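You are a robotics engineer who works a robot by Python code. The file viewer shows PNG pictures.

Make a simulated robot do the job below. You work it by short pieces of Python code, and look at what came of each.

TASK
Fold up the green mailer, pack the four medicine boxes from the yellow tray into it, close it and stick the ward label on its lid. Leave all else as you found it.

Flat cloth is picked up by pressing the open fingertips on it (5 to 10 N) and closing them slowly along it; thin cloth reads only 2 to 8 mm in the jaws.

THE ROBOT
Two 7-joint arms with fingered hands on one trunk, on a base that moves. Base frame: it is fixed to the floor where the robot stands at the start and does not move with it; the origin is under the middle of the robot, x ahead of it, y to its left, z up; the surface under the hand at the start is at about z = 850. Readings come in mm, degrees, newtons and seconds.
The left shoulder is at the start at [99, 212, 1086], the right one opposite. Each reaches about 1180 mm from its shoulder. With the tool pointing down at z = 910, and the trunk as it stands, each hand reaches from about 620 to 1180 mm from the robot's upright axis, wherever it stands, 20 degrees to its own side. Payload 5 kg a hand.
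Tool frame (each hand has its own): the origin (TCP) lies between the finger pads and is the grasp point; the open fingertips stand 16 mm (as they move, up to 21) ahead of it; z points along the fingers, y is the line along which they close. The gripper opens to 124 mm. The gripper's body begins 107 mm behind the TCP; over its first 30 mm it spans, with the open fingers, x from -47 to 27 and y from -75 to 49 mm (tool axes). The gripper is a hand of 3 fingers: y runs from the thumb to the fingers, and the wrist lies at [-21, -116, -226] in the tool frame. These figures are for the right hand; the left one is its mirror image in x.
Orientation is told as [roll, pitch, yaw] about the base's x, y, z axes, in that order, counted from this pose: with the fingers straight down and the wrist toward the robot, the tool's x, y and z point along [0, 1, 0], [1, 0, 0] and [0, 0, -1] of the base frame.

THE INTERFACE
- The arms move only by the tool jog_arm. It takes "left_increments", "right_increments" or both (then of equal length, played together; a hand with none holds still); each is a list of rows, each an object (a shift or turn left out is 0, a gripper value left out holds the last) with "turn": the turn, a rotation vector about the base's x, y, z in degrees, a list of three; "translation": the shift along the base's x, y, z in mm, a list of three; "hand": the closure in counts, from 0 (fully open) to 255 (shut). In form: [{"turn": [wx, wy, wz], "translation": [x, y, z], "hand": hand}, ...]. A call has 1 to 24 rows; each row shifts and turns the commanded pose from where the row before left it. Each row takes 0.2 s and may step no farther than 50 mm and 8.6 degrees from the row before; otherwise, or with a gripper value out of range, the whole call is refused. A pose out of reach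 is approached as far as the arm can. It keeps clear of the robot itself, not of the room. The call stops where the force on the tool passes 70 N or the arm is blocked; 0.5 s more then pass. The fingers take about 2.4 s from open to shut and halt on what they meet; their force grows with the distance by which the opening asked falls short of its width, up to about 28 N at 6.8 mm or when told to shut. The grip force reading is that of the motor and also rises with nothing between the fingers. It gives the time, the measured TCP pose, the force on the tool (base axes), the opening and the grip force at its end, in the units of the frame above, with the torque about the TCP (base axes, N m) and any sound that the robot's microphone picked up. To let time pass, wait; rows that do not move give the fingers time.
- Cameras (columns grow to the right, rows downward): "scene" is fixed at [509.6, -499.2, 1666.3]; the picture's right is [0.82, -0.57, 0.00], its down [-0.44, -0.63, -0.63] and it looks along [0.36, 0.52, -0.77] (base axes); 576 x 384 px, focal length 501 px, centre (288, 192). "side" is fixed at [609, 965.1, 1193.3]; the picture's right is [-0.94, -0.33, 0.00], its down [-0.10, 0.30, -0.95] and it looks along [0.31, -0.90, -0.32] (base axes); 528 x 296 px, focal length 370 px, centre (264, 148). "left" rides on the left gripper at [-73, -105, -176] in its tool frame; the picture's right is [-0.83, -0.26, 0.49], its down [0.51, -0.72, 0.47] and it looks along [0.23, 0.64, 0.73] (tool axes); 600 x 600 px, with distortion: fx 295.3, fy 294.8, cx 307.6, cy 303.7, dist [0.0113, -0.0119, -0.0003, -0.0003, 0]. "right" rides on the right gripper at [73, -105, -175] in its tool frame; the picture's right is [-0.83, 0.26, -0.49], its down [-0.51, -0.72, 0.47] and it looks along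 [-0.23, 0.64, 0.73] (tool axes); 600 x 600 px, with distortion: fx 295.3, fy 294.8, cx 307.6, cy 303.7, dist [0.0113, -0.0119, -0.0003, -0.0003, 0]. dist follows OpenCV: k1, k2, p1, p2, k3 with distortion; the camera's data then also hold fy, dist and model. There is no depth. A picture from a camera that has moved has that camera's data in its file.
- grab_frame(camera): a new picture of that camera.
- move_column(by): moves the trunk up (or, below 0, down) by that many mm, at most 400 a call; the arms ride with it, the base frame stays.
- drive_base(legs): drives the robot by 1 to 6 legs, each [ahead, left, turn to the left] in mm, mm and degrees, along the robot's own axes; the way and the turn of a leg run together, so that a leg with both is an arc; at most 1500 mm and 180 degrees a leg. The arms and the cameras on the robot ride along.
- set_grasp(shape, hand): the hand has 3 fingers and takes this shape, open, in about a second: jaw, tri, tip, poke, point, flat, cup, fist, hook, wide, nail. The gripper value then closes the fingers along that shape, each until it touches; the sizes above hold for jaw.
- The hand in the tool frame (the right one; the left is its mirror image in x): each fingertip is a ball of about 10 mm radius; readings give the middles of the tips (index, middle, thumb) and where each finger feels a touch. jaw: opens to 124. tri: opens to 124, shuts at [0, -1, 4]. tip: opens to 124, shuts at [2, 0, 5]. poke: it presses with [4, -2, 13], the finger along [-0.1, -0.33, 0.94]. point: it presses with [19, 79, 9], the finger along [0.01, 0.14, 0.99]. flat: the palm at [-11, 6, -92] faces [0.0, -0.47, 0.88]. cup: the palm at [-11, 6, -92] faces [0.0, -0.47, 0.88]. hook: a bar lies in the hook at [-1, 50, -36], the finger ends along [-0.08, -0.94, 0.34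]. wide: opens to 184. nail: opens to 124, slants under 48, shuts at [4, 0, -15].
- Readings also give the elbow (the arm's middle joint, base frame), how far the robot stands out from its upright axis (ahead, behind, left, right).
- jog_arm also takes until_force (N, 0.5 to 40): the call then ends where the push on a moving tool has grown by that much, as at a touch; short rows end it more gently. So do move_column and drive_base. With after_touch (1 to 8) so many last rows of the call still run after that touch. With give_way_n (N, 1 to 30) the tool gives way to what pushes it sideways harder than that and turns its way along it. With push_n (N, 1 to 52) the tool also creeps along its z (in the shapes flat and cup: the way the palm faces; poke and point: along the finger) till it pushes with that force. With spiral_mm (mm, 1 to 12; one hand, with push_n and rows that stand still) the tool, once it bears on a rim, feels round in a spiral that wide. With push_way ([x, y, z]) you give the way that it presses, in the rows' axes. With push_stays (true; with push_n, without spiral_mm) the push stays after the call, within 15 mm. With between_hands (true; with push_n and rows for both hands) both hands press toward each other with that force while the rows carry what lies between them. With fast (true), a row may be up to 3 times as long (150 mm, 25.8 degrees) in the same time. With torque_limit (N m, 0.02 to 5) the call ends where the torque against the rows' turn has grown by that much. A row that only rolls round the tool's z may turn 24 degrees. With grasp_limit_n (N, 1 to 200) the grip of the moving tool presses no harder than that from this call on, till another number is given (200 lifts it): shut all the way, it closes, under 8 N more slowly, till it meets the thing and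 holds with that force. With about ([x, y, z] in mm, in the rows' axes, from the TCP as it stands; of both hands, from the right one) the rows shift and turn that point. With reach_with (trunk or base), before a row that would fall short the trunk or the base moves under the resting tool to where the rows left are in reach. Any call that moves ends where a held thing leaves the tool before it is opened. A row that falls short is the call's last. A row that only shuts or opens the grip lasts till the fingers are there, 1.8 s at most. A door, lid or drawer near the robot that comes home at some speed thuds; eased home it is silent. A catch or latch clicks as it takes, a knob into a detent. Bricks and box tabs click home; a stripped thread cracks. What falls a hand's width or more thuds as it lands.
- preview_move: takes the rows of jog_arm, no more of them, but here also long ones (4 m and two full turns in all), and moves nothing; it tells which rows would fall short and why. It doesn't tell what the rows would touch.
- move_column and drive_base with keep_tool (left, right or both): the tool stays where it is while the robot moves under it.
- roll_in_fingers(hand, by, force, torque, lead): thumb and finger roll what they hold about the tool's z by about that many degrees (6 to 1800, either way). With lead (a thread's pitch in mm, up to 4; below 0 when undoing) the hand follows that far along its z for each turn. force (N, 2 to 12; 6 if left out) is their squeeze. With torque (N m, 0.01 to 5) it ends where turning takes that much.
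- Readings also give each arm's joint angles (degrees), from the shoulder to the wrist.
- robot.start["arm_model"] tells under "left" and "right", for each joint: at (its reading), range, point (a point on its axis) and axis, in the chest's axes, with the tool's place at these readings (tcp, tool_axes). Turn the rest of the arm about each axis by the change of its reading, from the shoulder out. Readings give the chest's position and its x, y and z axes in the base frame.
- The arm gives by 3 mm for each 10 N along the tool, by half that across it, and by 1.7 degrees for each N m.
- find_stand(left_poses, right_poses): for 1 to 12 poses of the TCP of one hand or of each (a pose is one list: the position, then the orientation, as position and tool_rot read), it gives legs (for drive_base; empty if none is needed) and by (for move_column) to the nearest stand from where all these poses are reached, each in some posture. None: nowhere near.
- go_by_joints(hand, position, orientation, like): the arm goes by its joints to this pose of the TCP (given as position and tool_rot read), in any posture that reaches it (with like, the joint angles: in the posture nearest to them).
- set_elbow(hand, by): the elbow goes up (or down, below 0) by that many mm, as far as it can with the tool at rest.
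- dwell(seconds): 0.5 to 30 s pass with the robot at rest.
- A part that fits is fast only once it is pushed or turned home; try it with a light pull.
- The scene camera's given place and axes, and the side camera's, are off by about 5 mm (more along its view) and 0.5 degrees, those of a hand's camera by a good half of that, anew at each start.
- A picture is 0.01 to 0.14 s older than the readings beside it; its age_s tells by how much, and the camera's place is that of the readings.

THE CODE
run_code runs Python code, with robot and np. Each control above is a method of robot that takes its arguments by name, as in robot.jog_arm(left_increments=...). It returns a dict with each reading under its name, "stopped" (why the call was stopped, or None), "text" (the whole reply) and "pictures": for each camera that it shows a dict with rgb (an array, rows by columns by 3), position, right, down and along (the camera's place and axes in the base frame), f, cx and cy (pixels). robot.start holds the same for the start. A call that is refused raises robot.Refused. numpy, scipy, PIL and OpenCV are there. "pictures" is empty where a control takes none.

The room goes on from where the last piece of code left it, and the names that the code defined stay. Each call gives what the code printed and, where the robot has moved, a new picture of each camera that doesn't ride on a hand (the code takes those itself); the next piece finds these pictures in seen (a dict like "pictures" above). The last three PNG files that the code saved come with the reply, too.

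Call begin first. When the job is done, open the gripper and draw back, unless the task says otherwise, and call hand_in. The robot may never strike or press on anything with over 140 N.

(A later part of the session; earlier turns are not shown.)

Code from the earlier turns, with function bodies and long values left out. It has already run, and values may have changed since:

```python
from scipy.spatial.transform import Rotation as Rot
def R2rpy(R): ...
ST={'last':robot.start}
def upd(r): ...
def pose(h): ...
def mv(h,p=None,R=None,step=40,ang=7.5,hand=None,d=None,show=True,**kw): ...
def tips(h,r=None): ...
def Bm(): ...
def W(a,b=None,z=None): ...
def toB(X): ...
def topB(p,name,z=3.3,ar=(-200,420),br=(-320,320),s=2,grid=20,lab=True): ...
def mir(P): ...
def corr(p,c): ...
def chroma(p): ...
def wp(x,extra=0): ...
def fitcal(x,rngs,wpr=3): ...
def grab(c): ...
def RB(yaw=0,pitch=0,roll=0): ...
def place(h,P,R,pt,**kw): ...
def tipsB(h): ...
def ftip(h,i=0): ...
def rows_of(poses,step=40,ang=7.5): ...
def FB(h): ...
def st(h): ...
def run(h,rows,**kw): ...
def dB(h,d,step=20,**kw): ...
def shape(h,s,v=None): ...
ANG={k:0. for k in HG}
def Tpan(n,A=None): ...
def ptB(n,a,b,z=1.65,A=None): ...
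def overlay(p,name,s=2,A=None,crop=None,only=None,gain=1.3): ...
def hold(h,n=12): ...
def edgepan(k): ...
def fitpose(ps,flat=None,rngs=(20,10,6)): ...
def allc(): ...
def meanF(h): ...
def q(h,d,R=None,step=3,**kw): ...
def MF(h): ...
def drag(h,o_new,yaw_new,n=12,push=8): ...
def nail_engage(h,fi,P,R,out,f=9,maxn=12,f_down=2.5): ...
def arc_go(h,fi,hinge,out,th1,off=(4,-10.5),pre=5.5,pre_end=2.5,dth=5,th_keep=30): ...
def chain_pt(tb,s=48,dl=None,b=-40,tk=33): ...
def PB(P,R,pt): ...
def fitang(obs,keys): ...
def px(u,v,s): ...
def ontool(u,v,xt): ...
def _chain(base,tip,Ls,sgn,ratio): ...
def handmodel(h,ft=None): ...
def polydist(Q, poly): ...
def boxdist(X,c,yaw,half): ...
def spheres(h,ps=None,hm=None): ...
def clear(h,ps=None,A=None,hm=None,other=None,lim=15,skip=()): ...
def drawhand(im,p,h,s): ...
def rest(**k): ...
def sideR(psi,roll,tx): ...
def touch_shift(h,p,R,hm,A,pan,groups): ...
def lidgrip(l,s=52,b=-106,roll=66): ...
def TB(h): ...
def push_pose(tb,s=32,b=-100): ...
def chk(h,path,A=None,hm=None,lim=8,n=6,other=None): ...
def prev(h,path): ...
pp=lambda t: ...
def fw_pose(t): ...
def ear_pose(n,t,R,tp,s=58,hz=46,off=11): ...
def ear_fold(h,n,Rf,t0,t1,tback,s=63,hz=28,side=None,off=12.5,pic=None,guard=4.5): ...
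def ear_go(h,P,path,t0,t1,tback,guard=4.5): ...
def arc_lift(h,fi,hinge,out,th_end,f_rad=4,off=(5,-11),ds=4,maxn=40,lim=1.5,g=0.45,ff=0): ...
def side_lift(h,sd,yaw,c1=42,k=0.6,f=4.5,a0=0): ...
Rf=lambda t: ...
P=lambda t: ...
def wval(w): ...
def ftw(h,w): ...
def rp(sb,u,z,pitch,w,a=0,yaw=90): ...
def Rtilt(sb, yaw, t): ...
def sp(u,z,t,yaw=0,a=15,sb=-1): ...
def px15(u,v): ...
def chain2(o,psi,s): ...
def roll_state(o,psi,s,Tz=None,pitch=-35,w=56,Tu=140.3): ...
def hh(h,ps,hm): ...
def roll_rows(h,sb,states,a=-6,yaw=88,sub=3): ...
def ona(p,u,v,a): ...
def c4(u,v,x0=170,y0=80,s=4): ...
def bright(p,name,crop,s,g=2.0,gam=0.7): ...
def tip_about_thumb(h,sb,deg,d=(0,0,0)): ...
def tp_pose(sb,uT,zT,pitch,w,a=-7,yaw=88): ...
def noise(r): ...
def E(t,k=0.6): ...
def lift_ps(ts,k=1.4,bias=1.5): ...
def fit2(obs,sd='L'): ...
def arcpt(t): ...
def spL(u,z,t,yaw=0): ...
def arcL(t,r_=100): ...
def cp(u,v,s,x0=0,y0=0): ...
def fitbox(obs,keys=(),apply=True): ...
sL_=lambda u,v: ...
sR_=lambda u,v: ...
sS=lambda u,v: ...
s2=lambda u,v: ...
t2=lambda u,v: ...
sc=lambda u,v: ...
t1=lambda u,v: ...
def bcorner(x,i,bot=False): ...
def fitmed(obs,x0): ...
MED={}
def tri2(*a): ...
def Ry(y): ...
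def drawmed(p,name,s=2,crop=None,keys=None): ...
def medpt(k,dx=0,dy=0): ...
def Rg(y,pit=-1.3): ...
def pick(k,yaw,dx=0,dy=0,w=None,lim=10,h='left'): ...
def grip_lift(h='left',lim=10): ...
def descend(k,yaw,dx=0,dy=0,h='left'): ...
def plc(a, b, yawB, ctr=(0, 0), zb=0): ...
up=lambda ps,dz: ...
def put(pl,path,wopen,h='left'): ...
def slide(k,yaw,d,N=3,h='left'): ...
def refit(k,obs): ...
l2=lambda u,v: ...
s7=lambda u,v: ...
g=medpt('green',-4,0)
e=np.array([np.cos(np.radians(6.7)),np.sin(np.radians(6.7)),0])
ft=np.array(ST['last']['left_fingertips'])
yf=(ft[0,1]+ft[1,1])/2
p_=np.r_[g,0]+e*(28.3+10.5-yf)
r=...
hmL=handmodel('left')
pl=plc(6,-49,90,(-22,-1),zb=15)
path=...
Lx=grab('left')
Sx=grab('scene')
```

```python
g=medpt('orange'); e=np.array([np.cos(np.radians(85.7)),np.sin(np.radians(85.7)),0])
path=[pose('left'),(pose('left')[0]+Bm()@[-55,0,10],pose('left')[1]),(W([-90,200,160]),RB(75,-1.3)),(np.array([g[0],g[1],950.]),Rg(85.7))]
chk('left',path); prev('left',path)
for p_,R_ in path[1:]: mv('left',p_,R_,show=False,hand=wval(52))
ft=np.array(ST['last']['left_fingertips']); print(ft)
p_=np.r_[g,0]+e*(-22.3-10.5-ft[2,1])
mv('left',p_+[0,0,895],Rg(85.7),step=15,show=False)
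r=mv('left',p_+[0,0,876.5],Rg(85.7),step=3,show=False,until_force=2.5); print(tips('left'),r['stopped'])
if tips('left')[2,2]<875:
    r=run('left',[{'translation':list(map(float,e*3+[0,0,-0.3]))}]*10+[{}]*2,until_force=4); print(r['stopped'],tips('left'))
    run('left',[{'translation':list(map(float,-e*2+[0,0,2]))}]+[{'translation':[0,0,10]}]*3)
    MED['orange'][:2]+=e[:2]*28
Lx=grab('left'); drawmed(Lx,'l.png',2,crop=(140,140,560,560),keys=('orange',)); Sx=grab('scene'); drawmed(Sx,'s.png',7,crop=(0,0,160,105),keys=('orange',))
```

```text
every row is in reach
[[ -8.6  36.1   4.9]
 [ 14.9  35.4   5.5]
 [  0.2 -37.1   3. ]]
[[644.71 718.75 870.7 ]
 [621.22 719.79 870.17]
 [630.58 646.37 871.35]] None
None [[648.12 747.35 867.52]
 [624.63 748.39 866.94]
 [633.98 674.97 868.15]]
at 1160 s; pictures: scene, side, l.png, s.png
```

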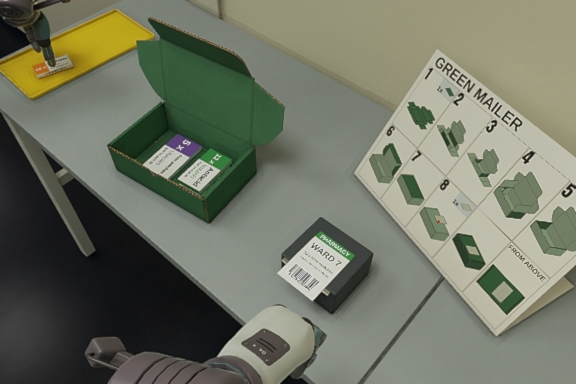

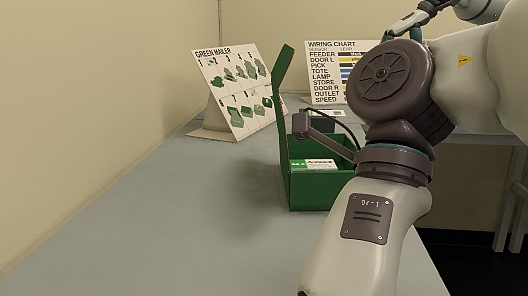

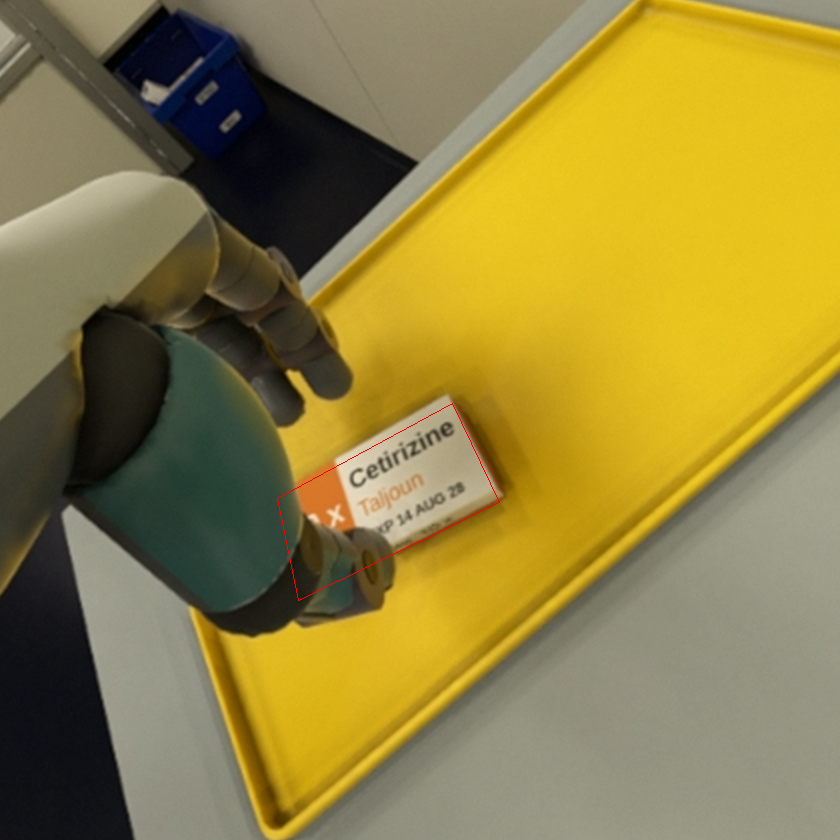

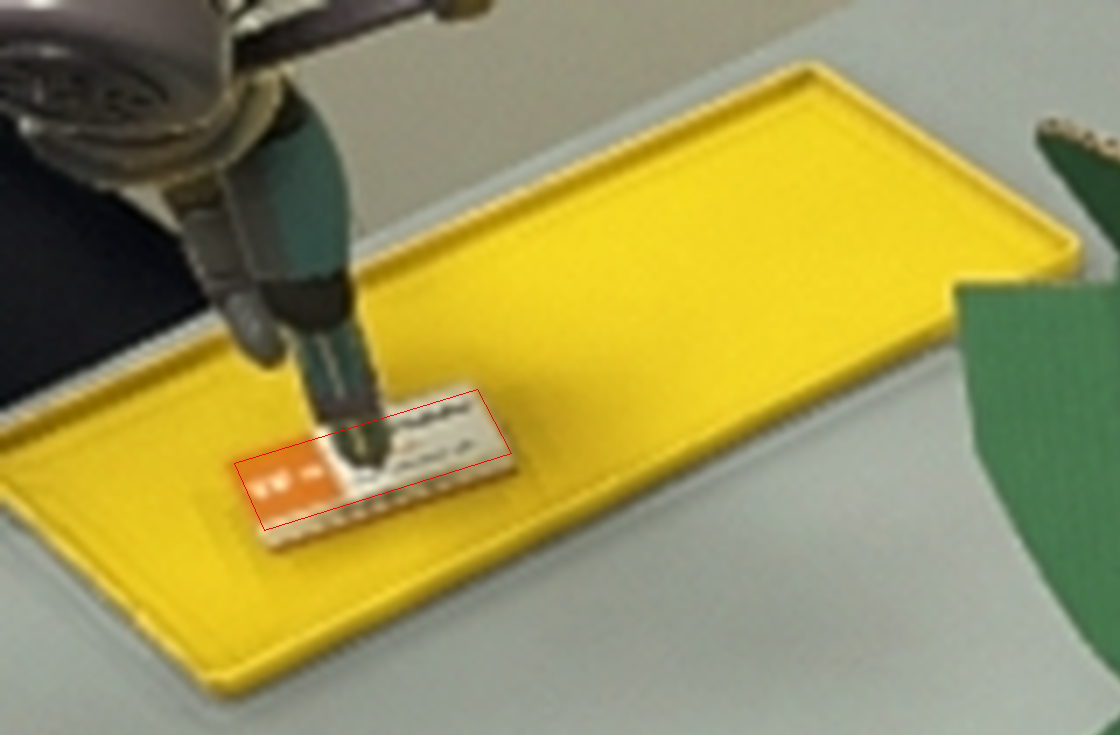

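```python
l2=lambda u,v:(Lx,cp(u,v,2,140,140)); s7=lambda u,v:(Sx,cp(u,v,7))
refit('orange',[(l2(448,394),1,0),(l2(495,490),2,0),(s7(232,456),0,0),(s7(472,380),1,0),(s7(505,442),2,0),(s7(264,521),3,0)])
descend('orange',MED['orange'][2]+90,dx=18)
grip_lift()
Lx=grab('left'); drawmed(Lx,'l.png',2,crop=(140,140,560,560),keys=('x',))
hmL=handmodel('left')
pl=plc(5,45,-90,(18,-1),zb=13)
path=[pose('left'),(pose('left')[0]+[0,-60,85],Rg(70)),(W([-40,330,160]),RB(-15,-1.3)),up(plc(-25,170,-85,(18,-1),13),120),up(plc(-12,45,-90,(18,-1),13),100),up(pl,40),up(pl,8)]
chk('left',path,hm=hmL); prev('left',path); print(clear('left',pl,None,handmodel('left',ftw('left',52)),lim=10))
```

```text
orange [635.1 709.2  -3.9  88.4  44.5 868.9 856.6] [ 0.1 -0.  -0.2 -0.2 -0.   0.2  0.3  0.4  0.5  0.5 -0.2  0.3]
down [867.62 867.   867.86] [None, None, [-4.1, -41.8, 16.3]] [-0.3, 0.4, -0.2] True
shut w 39.9 g 10.2 [867.68 867.59 868.52] [[-8.9, 20.9, 5.6], [14.6, 20.4, 5.6], [-0.4, -23.7, 4.4]] [0.4, 0.3, 1.3]
up w 39.7 g 9.7 [[-9.7, 20.7, 5.4], [15.0, 20.1, 4.5], [0.6, -24.3, 4.5]] []
every row is in reach
{}
at 1168 s; pictures: scene, side, l.png
```

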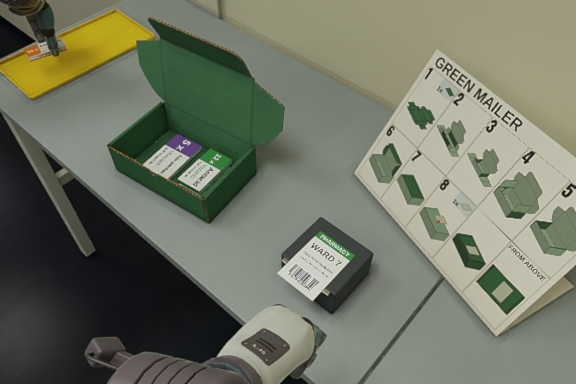

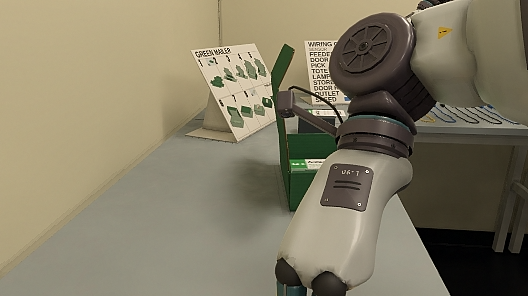

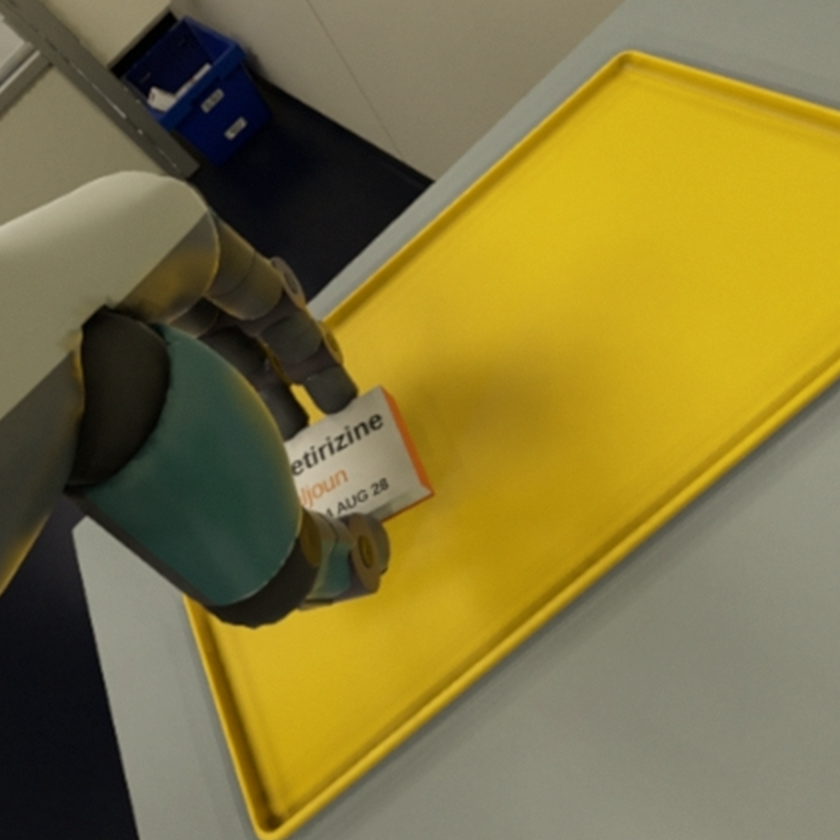

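```python
put(pl,path,50)
mv('left',d=Bm()@np.array([-40,90,10]),show=False)
Lx=grab('left'); overlay(Lx,'l.png',1.5); Sx=grab('scene'); overlay(Sx,'s.png',4,crop=(70,0,310,230)); Dx=grab('side'); overlay(Dx,'d.png',4,crop=(240,30,420,230))
```

```text
L tips [[-23.2, 14.3, 29.3], [2.7, 15.1, 30.1], [-12.4, 74.8, 30.1]] F [-0.6  0.  -0.5] w 39.7 g 10.3 STOP stopped in row 7 (left hand): the force on the tool changed by as much ['left_touch: [[-8.9, 20.9, 5.6], [15.7, 20.8, 4.5], [1.0, -24.3, 4.1]]']
[-14.03  42.3   33.6 ] [-13.    44.    32.02]
[] 49.7
[]
at 1186 s; pictures: scene, side, l.png, s.png, d.png
```

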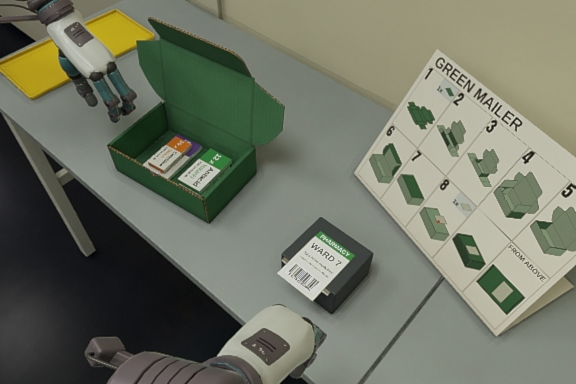

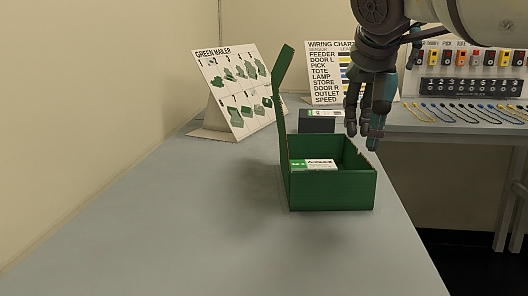

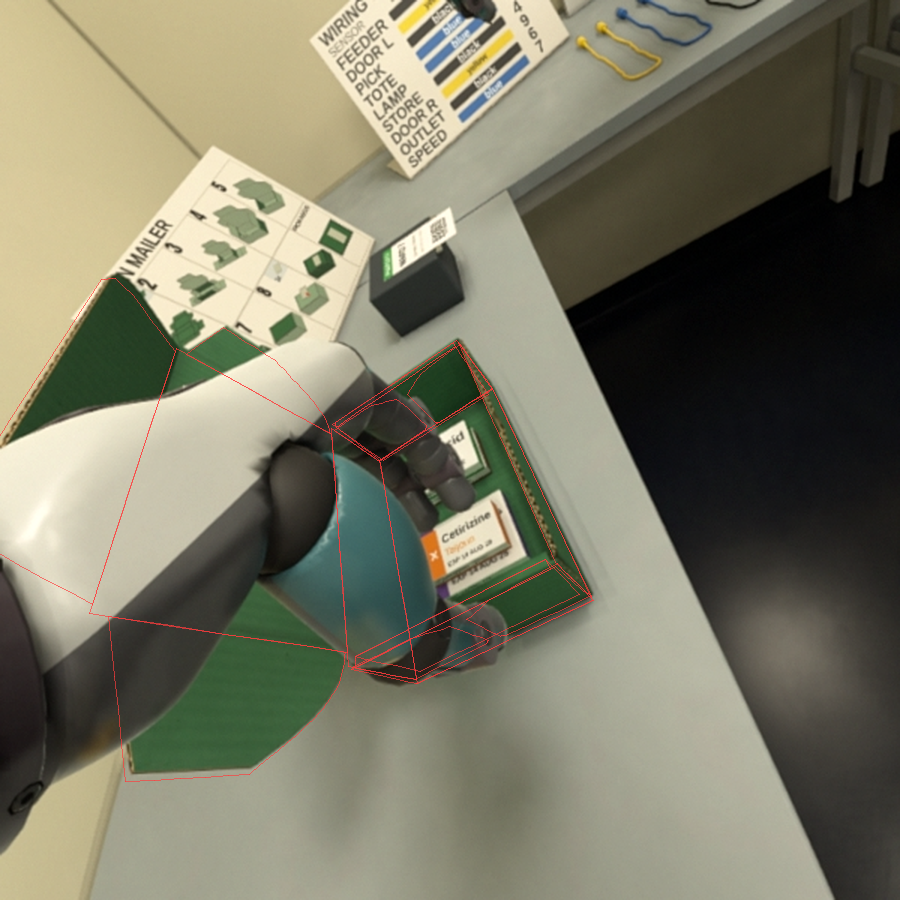

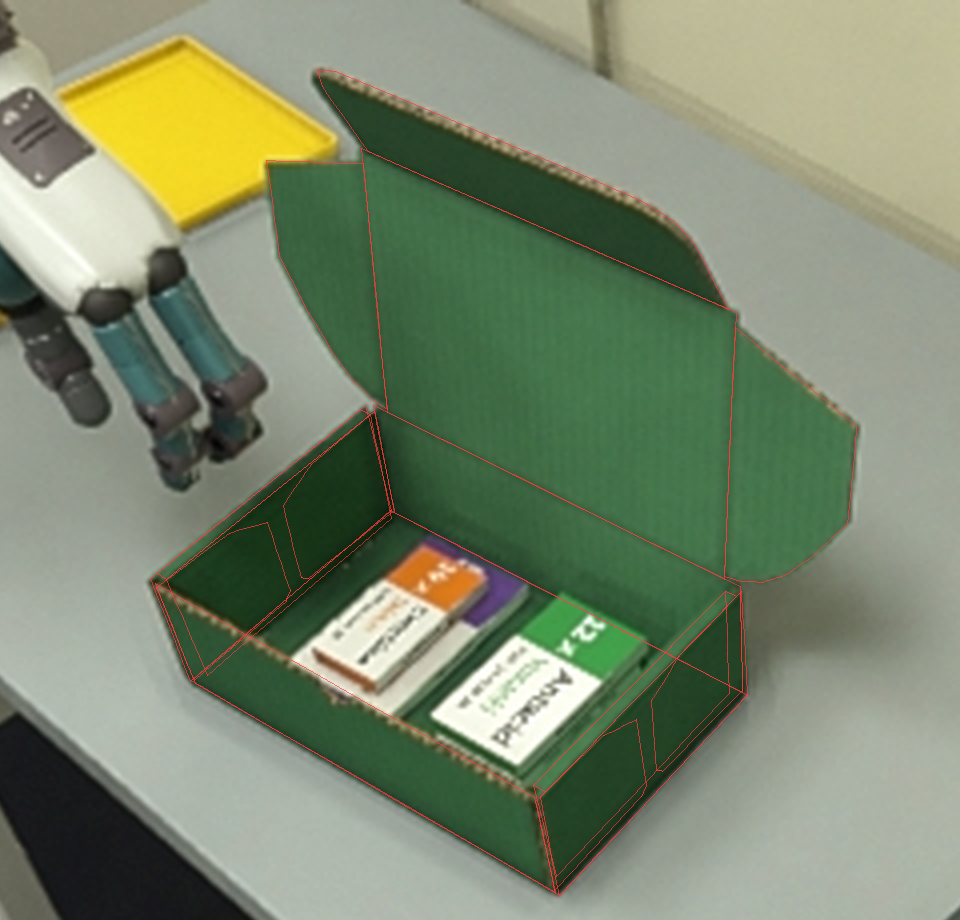

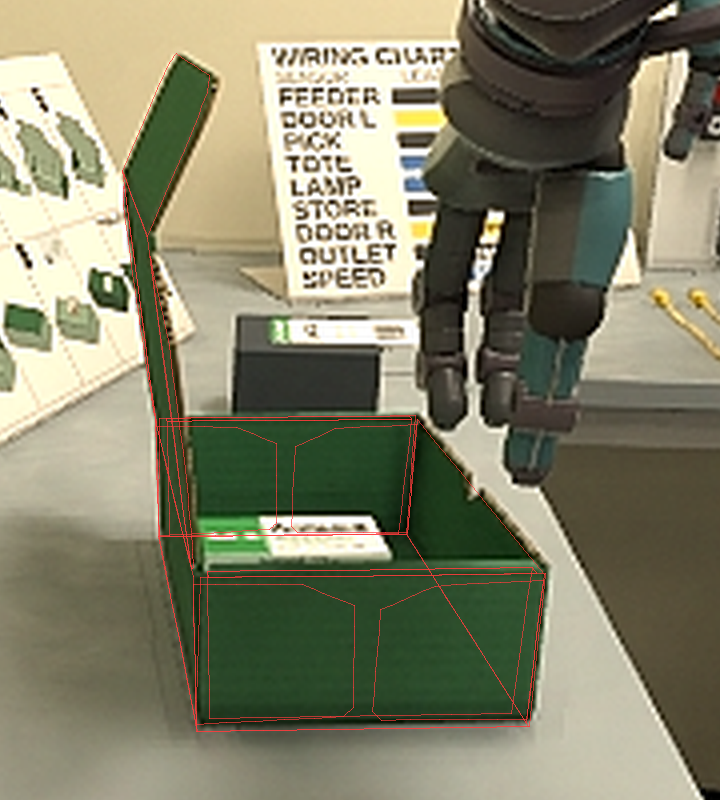

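```python
ANG['tuck']=33
shape('right','jaw',wval(36)); hmR36=handmodel('right')
hp=PB([-22,-124,58],RB(88,0),[0,0,3])
pathR=[pose('right'),PB([-90,-260,190],RB(50,0),[0,0,0]),up(hp,75),hp]
chk('right',pathR,hm=hmR36); prev('right',pathR)
mv('left',d=Bm()@np.array([0,60,10]),show=False)
shape('left','point'); hmLP=handmodel('left'); tLP=ftip('left',0); print(tLP)
def flap_lid(t,l0): return l0+(11*np.sin(np.radians(min(max(t,0),90)*2))**0.7*(t<90)+3*min(max(t,0),45)/45-5*max(0,t-90)/40)
def flap_pose(h,t,l0,l=82,d=57,off=11.5,tp=None):
    sb=1 if h=='left' else -1; n='fL' if sb>0 else 'fR'
    A=rest(**{n:t,'lid':flap_lid(t,l0)})
    P_=ptB(n,158+l,sb*(114.5+d),1.65-off,A)
    return PB(P_,RB(-sb*84,-14),tp),A
l0=ANG['lid']
for t in (-15,0,20,45,70,90,110,130):
    ps,A=flap_pose('left',t,l0,tp=tLP); print(t,toB(ps[0]+ps[1]@tLP),round(A['lid']),clear('left',ps,A,hmLP,lim=14))
ps0=flap_pose('left',-15,l0,tp=tLP)[0]
pathL=[pose('left'),(ps0[0]+Bm()@[-80,70,10],ps0[1]),(ps0[0]+Bm()@[0,55,5],ps0[1]),ps0]
chk('left',pathL,hm=hmLP); prev('left',pathL+[flap_pose('left',t,l0,tp=tLP)[0] for t in (45,90,130)])
```

```text
every row is in reach
[-19.7  78.9  -1. ]
-15 [120.09 166.58 157.61] -6 {('idx2', 'fL'): -7.0, ('idx1', 'fL'): -4.0, ('idx3', 'fL'): -2.0}
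0 [105.87 171.5  159.63] -6 {('idx2', 'fL'): -5.0, ('idx1', 'fL'): -2.0, ('idx3', 'fL'): -2.0}
20 [ 72.38 172.   161.86] 4 {('idx2', 'fL'): 0.0, ('idx1', 'fL'): 8.0, ('idx3', 'fL'): 0.0}
45 [ 42.5  162.94 158.34] 8 {('idx2', 'fL'): 0.0, ('idx1', 'fL'): 13.0, ('idx3', 'fL'): 0.0}
70 [ 29.12 144.8  159.4 ] 5 {('idx2', 'fL'): -2.0, ('idx1', 'fL'): 11.0, ('idx3', 'fL'): -1.0}
90 [ 33.45 126.   166.82] -3 {('idx2', 'fL'): -3.0, ('idx1', 'fL'): 10.0, ('idx3', 'fL'): -2.0}
110 [ 36.79 105.81 168.97] -5 {('idx2', 'fL'): -3.0, ('idx1', 'fL'): 10.0, ('idx3', 'fL'): -2.0}
130 [ 47.05  86.67 169.76] -8 {('idx2', 'fL'): -2.0, ('idx1', 'fL'): 10.0, ('idx3', 'fL'): -1.0}
every row is in reach
at 1189 s; pictures: scene, side
```

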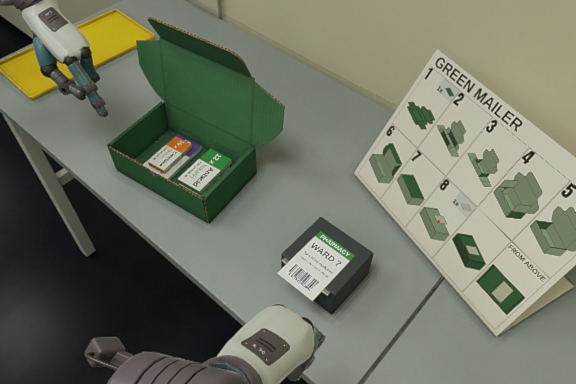

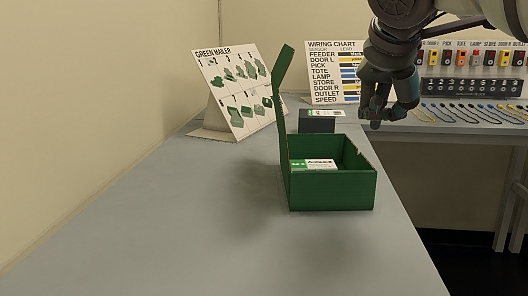

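```python
for p_,R_ in pathR[1:]: mv('right',p_,R_,step=25,show=False)
r=upd(robot.jog_arm(right_increments=[{'hand':255}]+[{}]*3)); st('right'); hold('right',14)
for p_,R_ in pathL[1:]: mv('left',p_,R_,step=20,show=False)
st('left')
def flap_go(h,ts,tp,l0):
    r=run(h,rows_of([pose(h)]+[flap_pose(h,t,l0,tp=tp)[0] for t in ts],step=8)+[{}]*3,until_force=6); print(ts[-1],tipsB(h)[0],MF(h),r['stopped'],ST['last'].get(h+'_touch')); return r
for ts in ([-8,0,8,16,24,32],[40,47,54,60]):
    r=flap_go('left',ts,tLP,l0)
    if r['stopped']: break
A=flap_pose('left',60,l0,tp=tLP)[1]
Sx=grab('scene'); Rx=grab('right'); overlay(Sx,'s.png',4,A=A,crop=(70,0,310,230)); overlay(Rx,'r.png',1.5,A=A)
```

```text
R tips [[-28.7, -114.7, 55.8], [-5.8, -112.3, 56.9], [-21.1, -137.8, 59.4]] F [0.9 0.5 0.3] w 3.1 g 22.0  ['right_touch: [[8.4, 3.0, 6.4], [-14.9, 4.7, 5.0], [0.3, -6.8, 3.1]]']
R tips [[-29.1, -113.8, 54.8], [-6.2, -111.4, 55.8], [-21.3, -136.4, 57.1]] F [-0.2 -1.7 13.7] w 3.1 g 21.8  ['right_touch: [[8.3, 2.9, 5.1], [-14.8, 3.6, 3.7], [0.1, -6.8, 3.4]]']
L tips [[118.3, 168.8, 153.7], [142.6, 272.1, 201.6], [109.7, 215.3, 176.9]] F [ 0.5 -0.5  0. ] w 118.7 g 0.1  ['right_touch: [[7.5, 2.5, 4.4], [-15.3, 4.1, 4.1], [0.0, -7.0, 2.4]]']
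32 [ 60.9 169.9 157.1] [1.23 0.92 0.86] None [[-26.8, 76.5, 1.5], None, None]
60 [ 34.2 153.7 159. ] [1.98 1.53 0.18] None [[-26.0, 85.2, 7.1], None, None]
at 1212 s; pictures: scene, side, s.png, r.png
```

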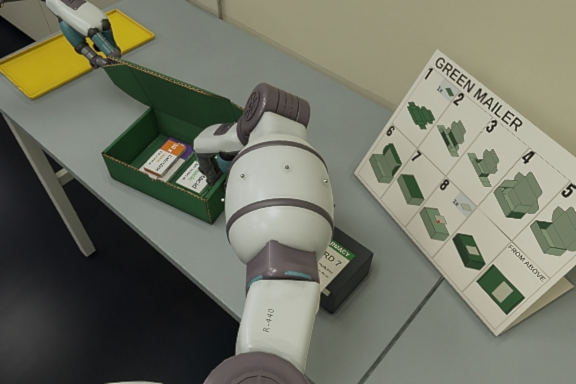

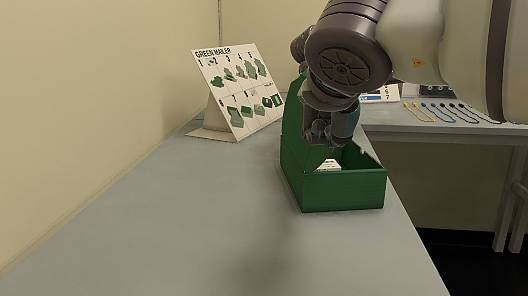

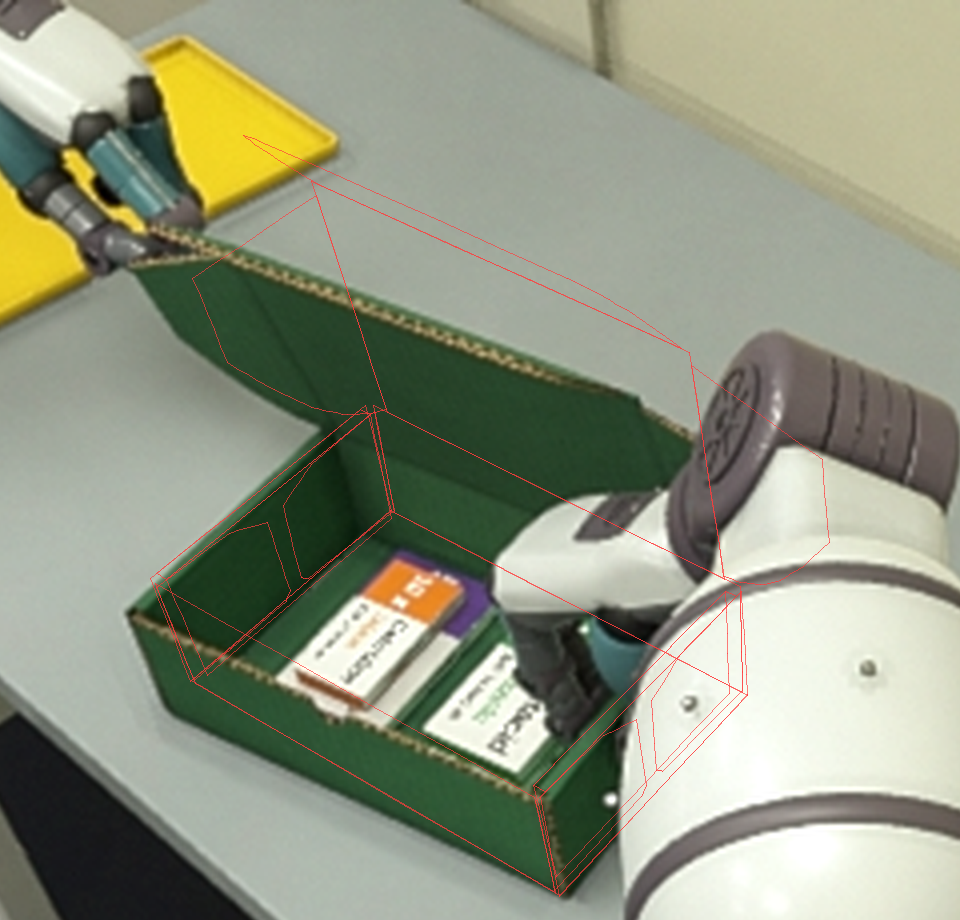

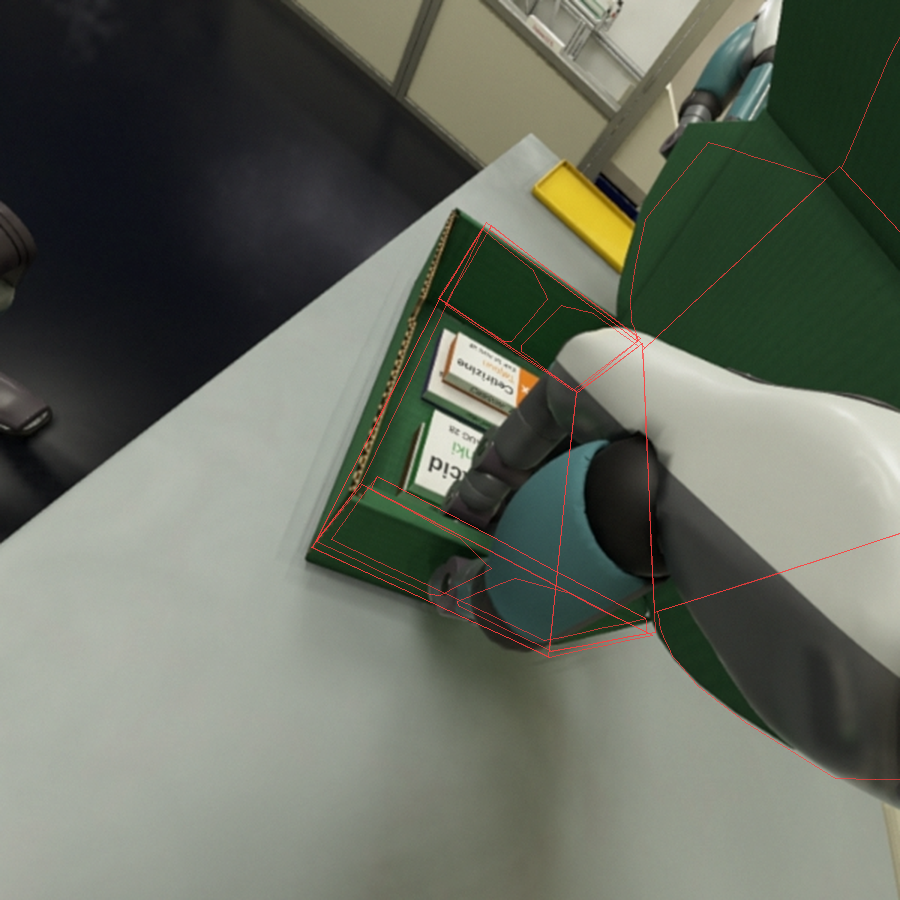

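```python
sS=lambda u,v: cp(u,v,4,70,0); r15=lambda u,v: cp(u,v,1.5)
ANG.update(fL=25,lid=15)
obs=[(Sx,sS(168,714),'base',-80.5,128.5),(Sx,sS(128,610),'oL',-80,206.5,0),(Sx,sS(563,893),'base',-80.5,-128.5),(Sx,sS(128,264),'fL',283,184),(Sx,sS(176,330),'fL',227,184),(Sx,sS(640,398),'lid',314,-114.5),
(Rx,r15(307,558),'base',-80.5,-128.5),(Rx,r15(457,209),'oL',-80,206.5,0),(Rx,r15(690,123),'fL',283,184)]
fitbox(obs,('lid','fL'))
overlay(Sx,'s.png',4,crop=(70,0,310,230)); st('left'); st('right')
```

```text
[737.4 200.   26.9  19.1  10.8] [-0.9 -0.  -1.5  0.1  1.8  1.9  0.2  0.2  0.6  0.7 -1.1 -0.4  0.1  0.4  1.  -2.8  0.1  0.5]
L tips [[60.5, 146.9, 159.0], [93.2, 247.9, 206.2], [55.4, 194.3, 181.5]] F [ 1.1  0.9 -0.6] w 0.1 g 0.0  ['left_touch: [[-26.0, 85.2, 7.1], -, -]', 'right_touch: [[7.7, 2.1, 5.1], [-16.2, 5.1, 5.0], [-0.3, -5.9, 2.3]]']
R tips [[-27.8, -115.5, 55.1], [-4.1, -114.1, 55.3], [-21.8, -137.8, 57.3]] F [-1.5  0.4 14.8] w 3.0 g 22.2  ['left_touch: [[-26.0, 85.2, 7.1], -, -]', 'right_touch: [[7.7, 2.1, 5.1], [-16.2, 5.1, 5.0], [-0.3, -5.9, 2.3]]']
at 1212 s; pictures: s.png
```

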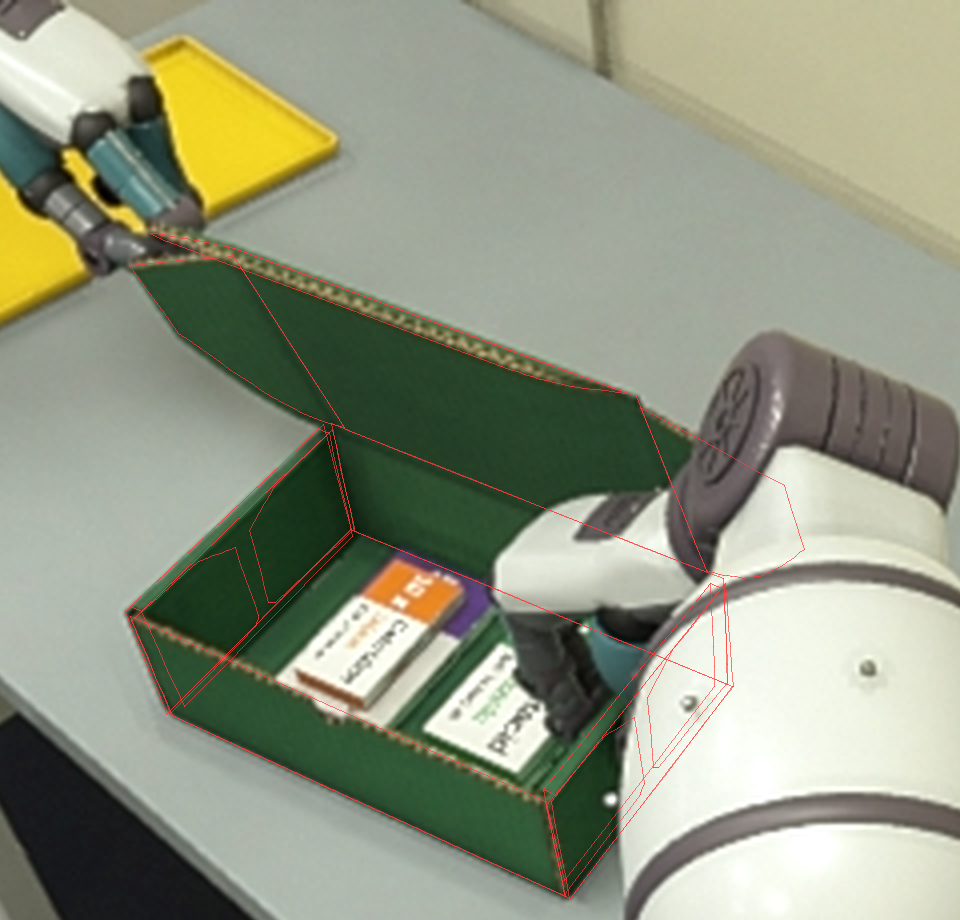

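```python
p0,Ra=pose('left')
run('left',rows_of([(p0,Ra),(p0+Bm()@[30,8,0],Ra),(p0+Bm()@[58,20,0],Ra),(p0+Bm()@[62,70,10],Ra),(p0+Bm()@[0,110,30],Ra)],step=12))
mv('right',d=[0,0,5],step=2.5,show=False); st('right')
p0,Ra=pose('right'); Rz_=Rot.from_euler('z',-7,degrees=True).as_matrix()
mv('right',p0+Bm()@[2,0,0],Rz_@Ra,step=4,ang=1,show=False); st('right')
r=upd(robot.jog_arm(right_increments=[{'hand':wval(34)}]+[{}]*2)); print(noise(r))
mv('right',d=[0,0,60],step=15,show=False)
mv('right',PB([-110,-190,170],RB(20,0),[0,0,0])[0],RB(20,0),show=False)
Sx=grab('scene'); Rx=grab('right'); Lx=grab('left'); A=rest(lid=0,fL=0)
overlay(Sx,'s.png',4,A=A,crop=(70,0,310,230)); overlay(Rx,'r.png',1.5,A=A); overlay(Lx,'l.png',1.5,A=A)
```

```text
R tips [[-27.1, -114.4, 54.6], [-3.4, -112.9, 54.7], [-21.1, -136.7, 56.7]] F [0.4 0.9 6.8] w 2.7 g 22.0  ['right_touch: [[7.0, 3.1, 4.5], [-16.1, 5.0, 5.0], [-0.2, -7.4, 3.4]]']
R tips [[-26.7, -114.3, 55.2], [-2.2, -114.6, 55.3], [-22.0, -138.3, 57.4]] F [-0.5  0.7  7.2] w 3.6 g 21.8  ['right_touch: [[6.4, 1.3, 4.6], [-17.7, 5.3, 5.2], [-0.7, -7.5, 2.4]]']
[]
at 1225 s; pictures: scene, side, s.png, r.png, l.png
```

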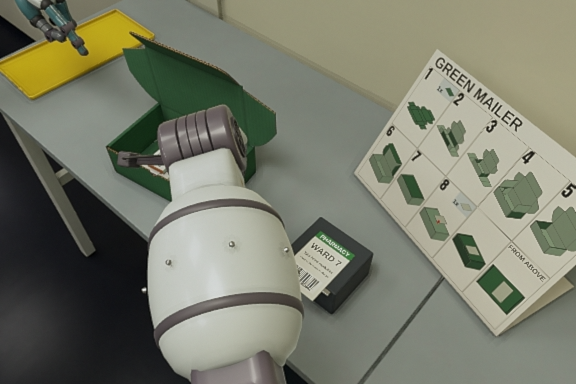

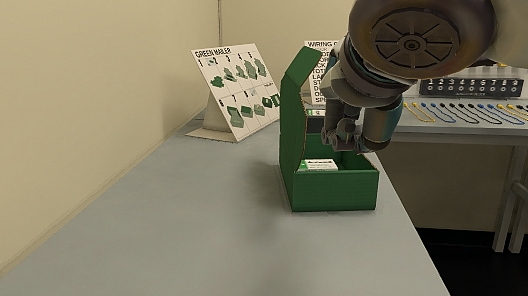

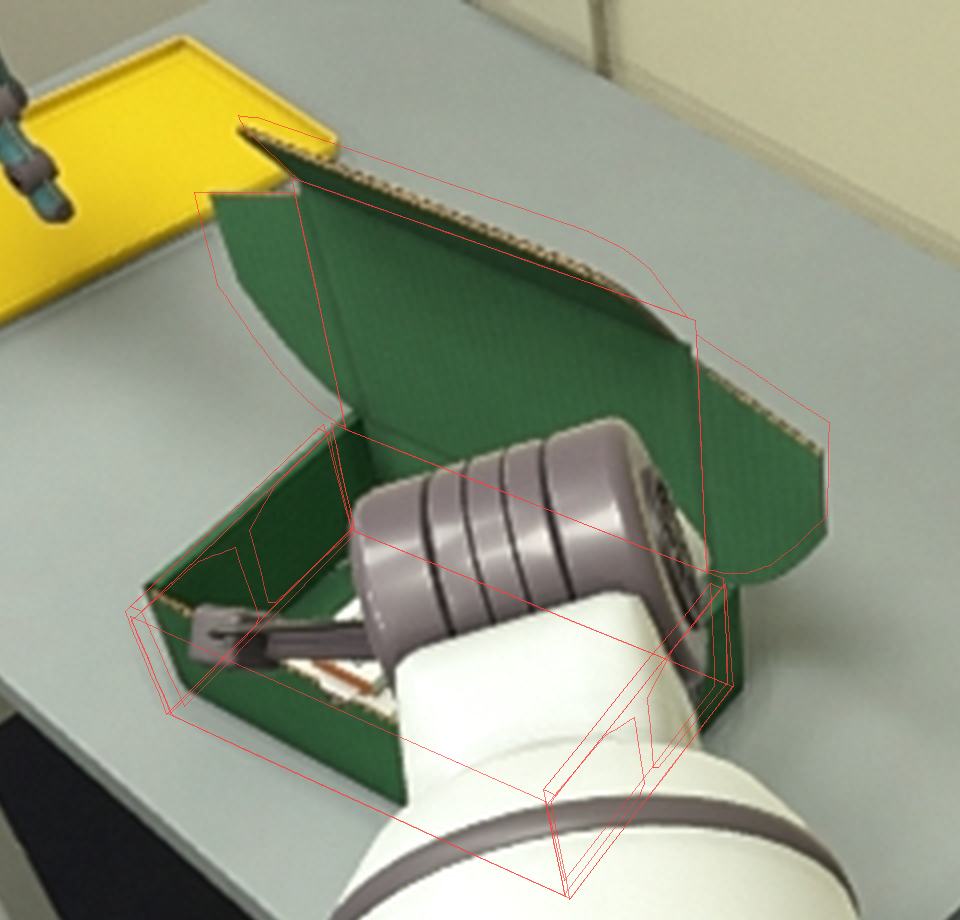

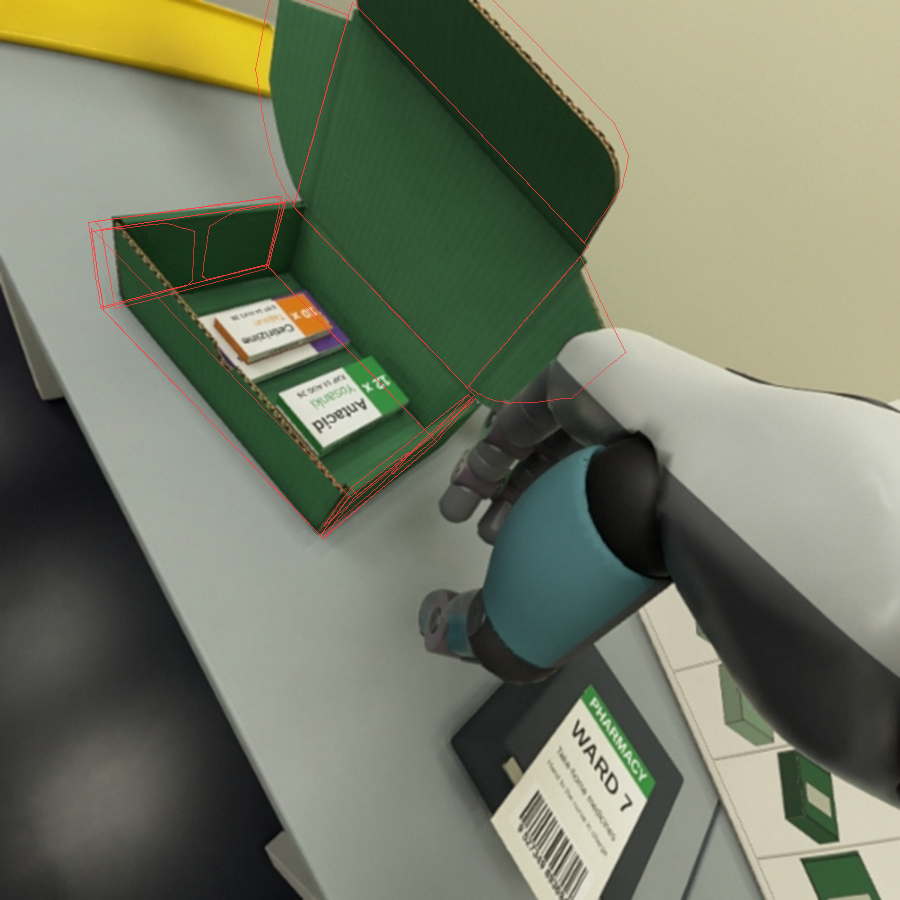

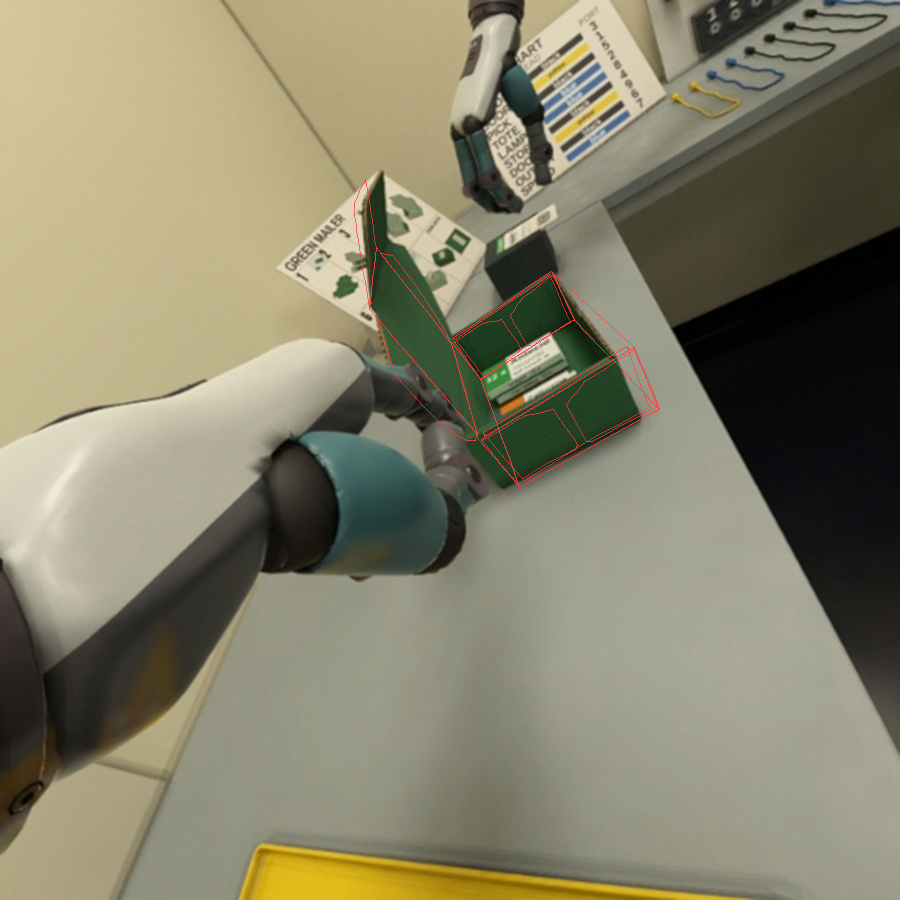

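```python
ANG.update(lid=6,fL=3)
obs=[(Sx,sS(146,587),'oL',-80,206.5,0),(Sx,sS(186,690),'base',-80.5,128.5),(Sx,sS(213,196),'fL',283,184),(Sx,sS(823,455),'fR',283,-184),(Sx,sS(828,530),'fR',227,-184),(Sx,sS(692,346),'lid',314,-114.5),(Sx,sS(743,690),'base',80.5,-128.5),
(Rx,r15(113,217),'oL',-80,206.5,0),(Rx,r15(121,295),'base',-80.5,128.5),(Rx,r15(320,532),'base',-80.5,-128.5),(Rx,r15(586,261),'lid',314,-114.5),
(Lx,r15(640,419),'base',-80.5,128.5),(Lx,r15(503,487),'base',80.5,128.5),(Lx,r15(553,273),'oR',-80,-206.5,0)]
fitbox(obs,('lid','fL'))
def wallhold(h,w,a0,roll,zc=92.5):
    sb=1 if h=='left' else -1
    ft=np.array(ftw(h,w)); R_=Rtilt(sb,0,roll)
    d=Bm().T@R_@(ft[0]-ft[2]); # thumb -> index, make it lie along +a
    R_=Rot.from_rotvec(Bm()@(np.cross(d/np.linalg.norm(d),[1,0,0]))).as_matrix()@R_
    return PB([a0,sb*125.0,zc],R_,ft[2])
hpR=wallhold('right',68,-66,16); hm68=handmodel('right',ftw('right',68))
print([toB(hpR[0]+hpR[1]@np.array(t)) for t in ftw('right',68)])
for ld in (6,14,22): print(ld,clear('right',hpR,rest(lid=ld),hm68,lim=20))
overlay(Rx,'r.png',1.5)
```

```text
[747.2 201.7  22.9   7.1   2.7] [-0.6 -0.5 -0.5 -0.3 -0.4 -0.5  0.  -0.5  0.4  1.6 -0.8  0.5  1.3  0.2  0.3 -2.  -0.2  1.9  0.3  2.8  0.6 -0.2  2.5  0.6 -0.6  2.3 -1.7 -0.7]
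[array([  22.61, -124.99,   92.5 ]), array([  20.57, -148.32,   85.28]), array([ -66. , -125. ,   92.5])]
6 {('th3', 'front'): 7.0, ('th3', 'eFR'): 5.0, ('mid3', 'eBR'): 16.0, ('idx3', 'eBR'): 8.0, ('mid3', 'oR'): 10.0, ('idx2', 'oR'): 14.0, ('idx3', 'oR'): 1.0, ('th3', 'oR'): -0.0, ('mid3', 'sR'): 10.0, ('idx2', 'sR'): 14.0, ('idx3', 'sR'): 1.0, ('th3', 'sR'): -0.0, ('mid3', 'iR'): 17.0, ('idx2', 'iR'): 16.0, ('idx3', 'iR'): 2.0, ('th3', 'iR'): 1.0}
14 {('th3', 'front'): 7.0, ('th3', 'eFR'): 5.0, ('mid3', 'eBR'): 16.0, ('idx3', 'eBR'): 8.0, ('mid2', 'fR'): 16.0, ('idx2', 'fR'): 12.0, ('idx1', 'fR'): 12.0, ('mid1', 'fR'): 16.0, ('mid3', 'oR'): 10.0, ('idx2', 'oR'): 14.0, ('idx3', 'oR'): 1.0, ('th3', 'oR'): -0.0, ('mid3', 'sR'): 10.0, ('idx2', 'sR'): 14.0, ('idx3', 'sR'): 1.0, ('th3', 'sR'): -0.0, ('mid3', 'iR'): 17.0, ('idx2', 'iR'): 16.0, ('idx3', 'iR'): 2.0, ('th3', 'iR'): 1.0}
22 {('th3', 'front'): 7.0, ('idx2', 'lid'): 17.0, ('idx1', 'lid'): 17.0, ('th3', 'eFR'): 5.0, ('mid3', 'eBR'): 16.0, ('idx3', 'eBR'): 8.0, ('palm', 'fR'): 7.0, ('mid2', 'fR'): 8.0, ('idx2', 'fR'): 3.0, ('idx1', 'fR'): 2.0, ('mid1', 'fR'): 7.0, ('mid3', 'oR'): 10.0, ('idx2', 'oR'): 14.0, ('idx3', 'oR'): 1.0, ('th3', 'oR'): -0.0, ('mid3', 'sR'): 10.0, ('idx2', 'sR'): 14.0, ('idx3', 'sR'): 1.0, ('th3', 'sR'): -0.0, ('mid3', 'iR'): 17.0, ('idx2', 'iR'): 16.0, ('idx3', 'iR'): 2.0, ('th3', 'iR'): 1.0}
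at 1225 s; pictures: r.png
```

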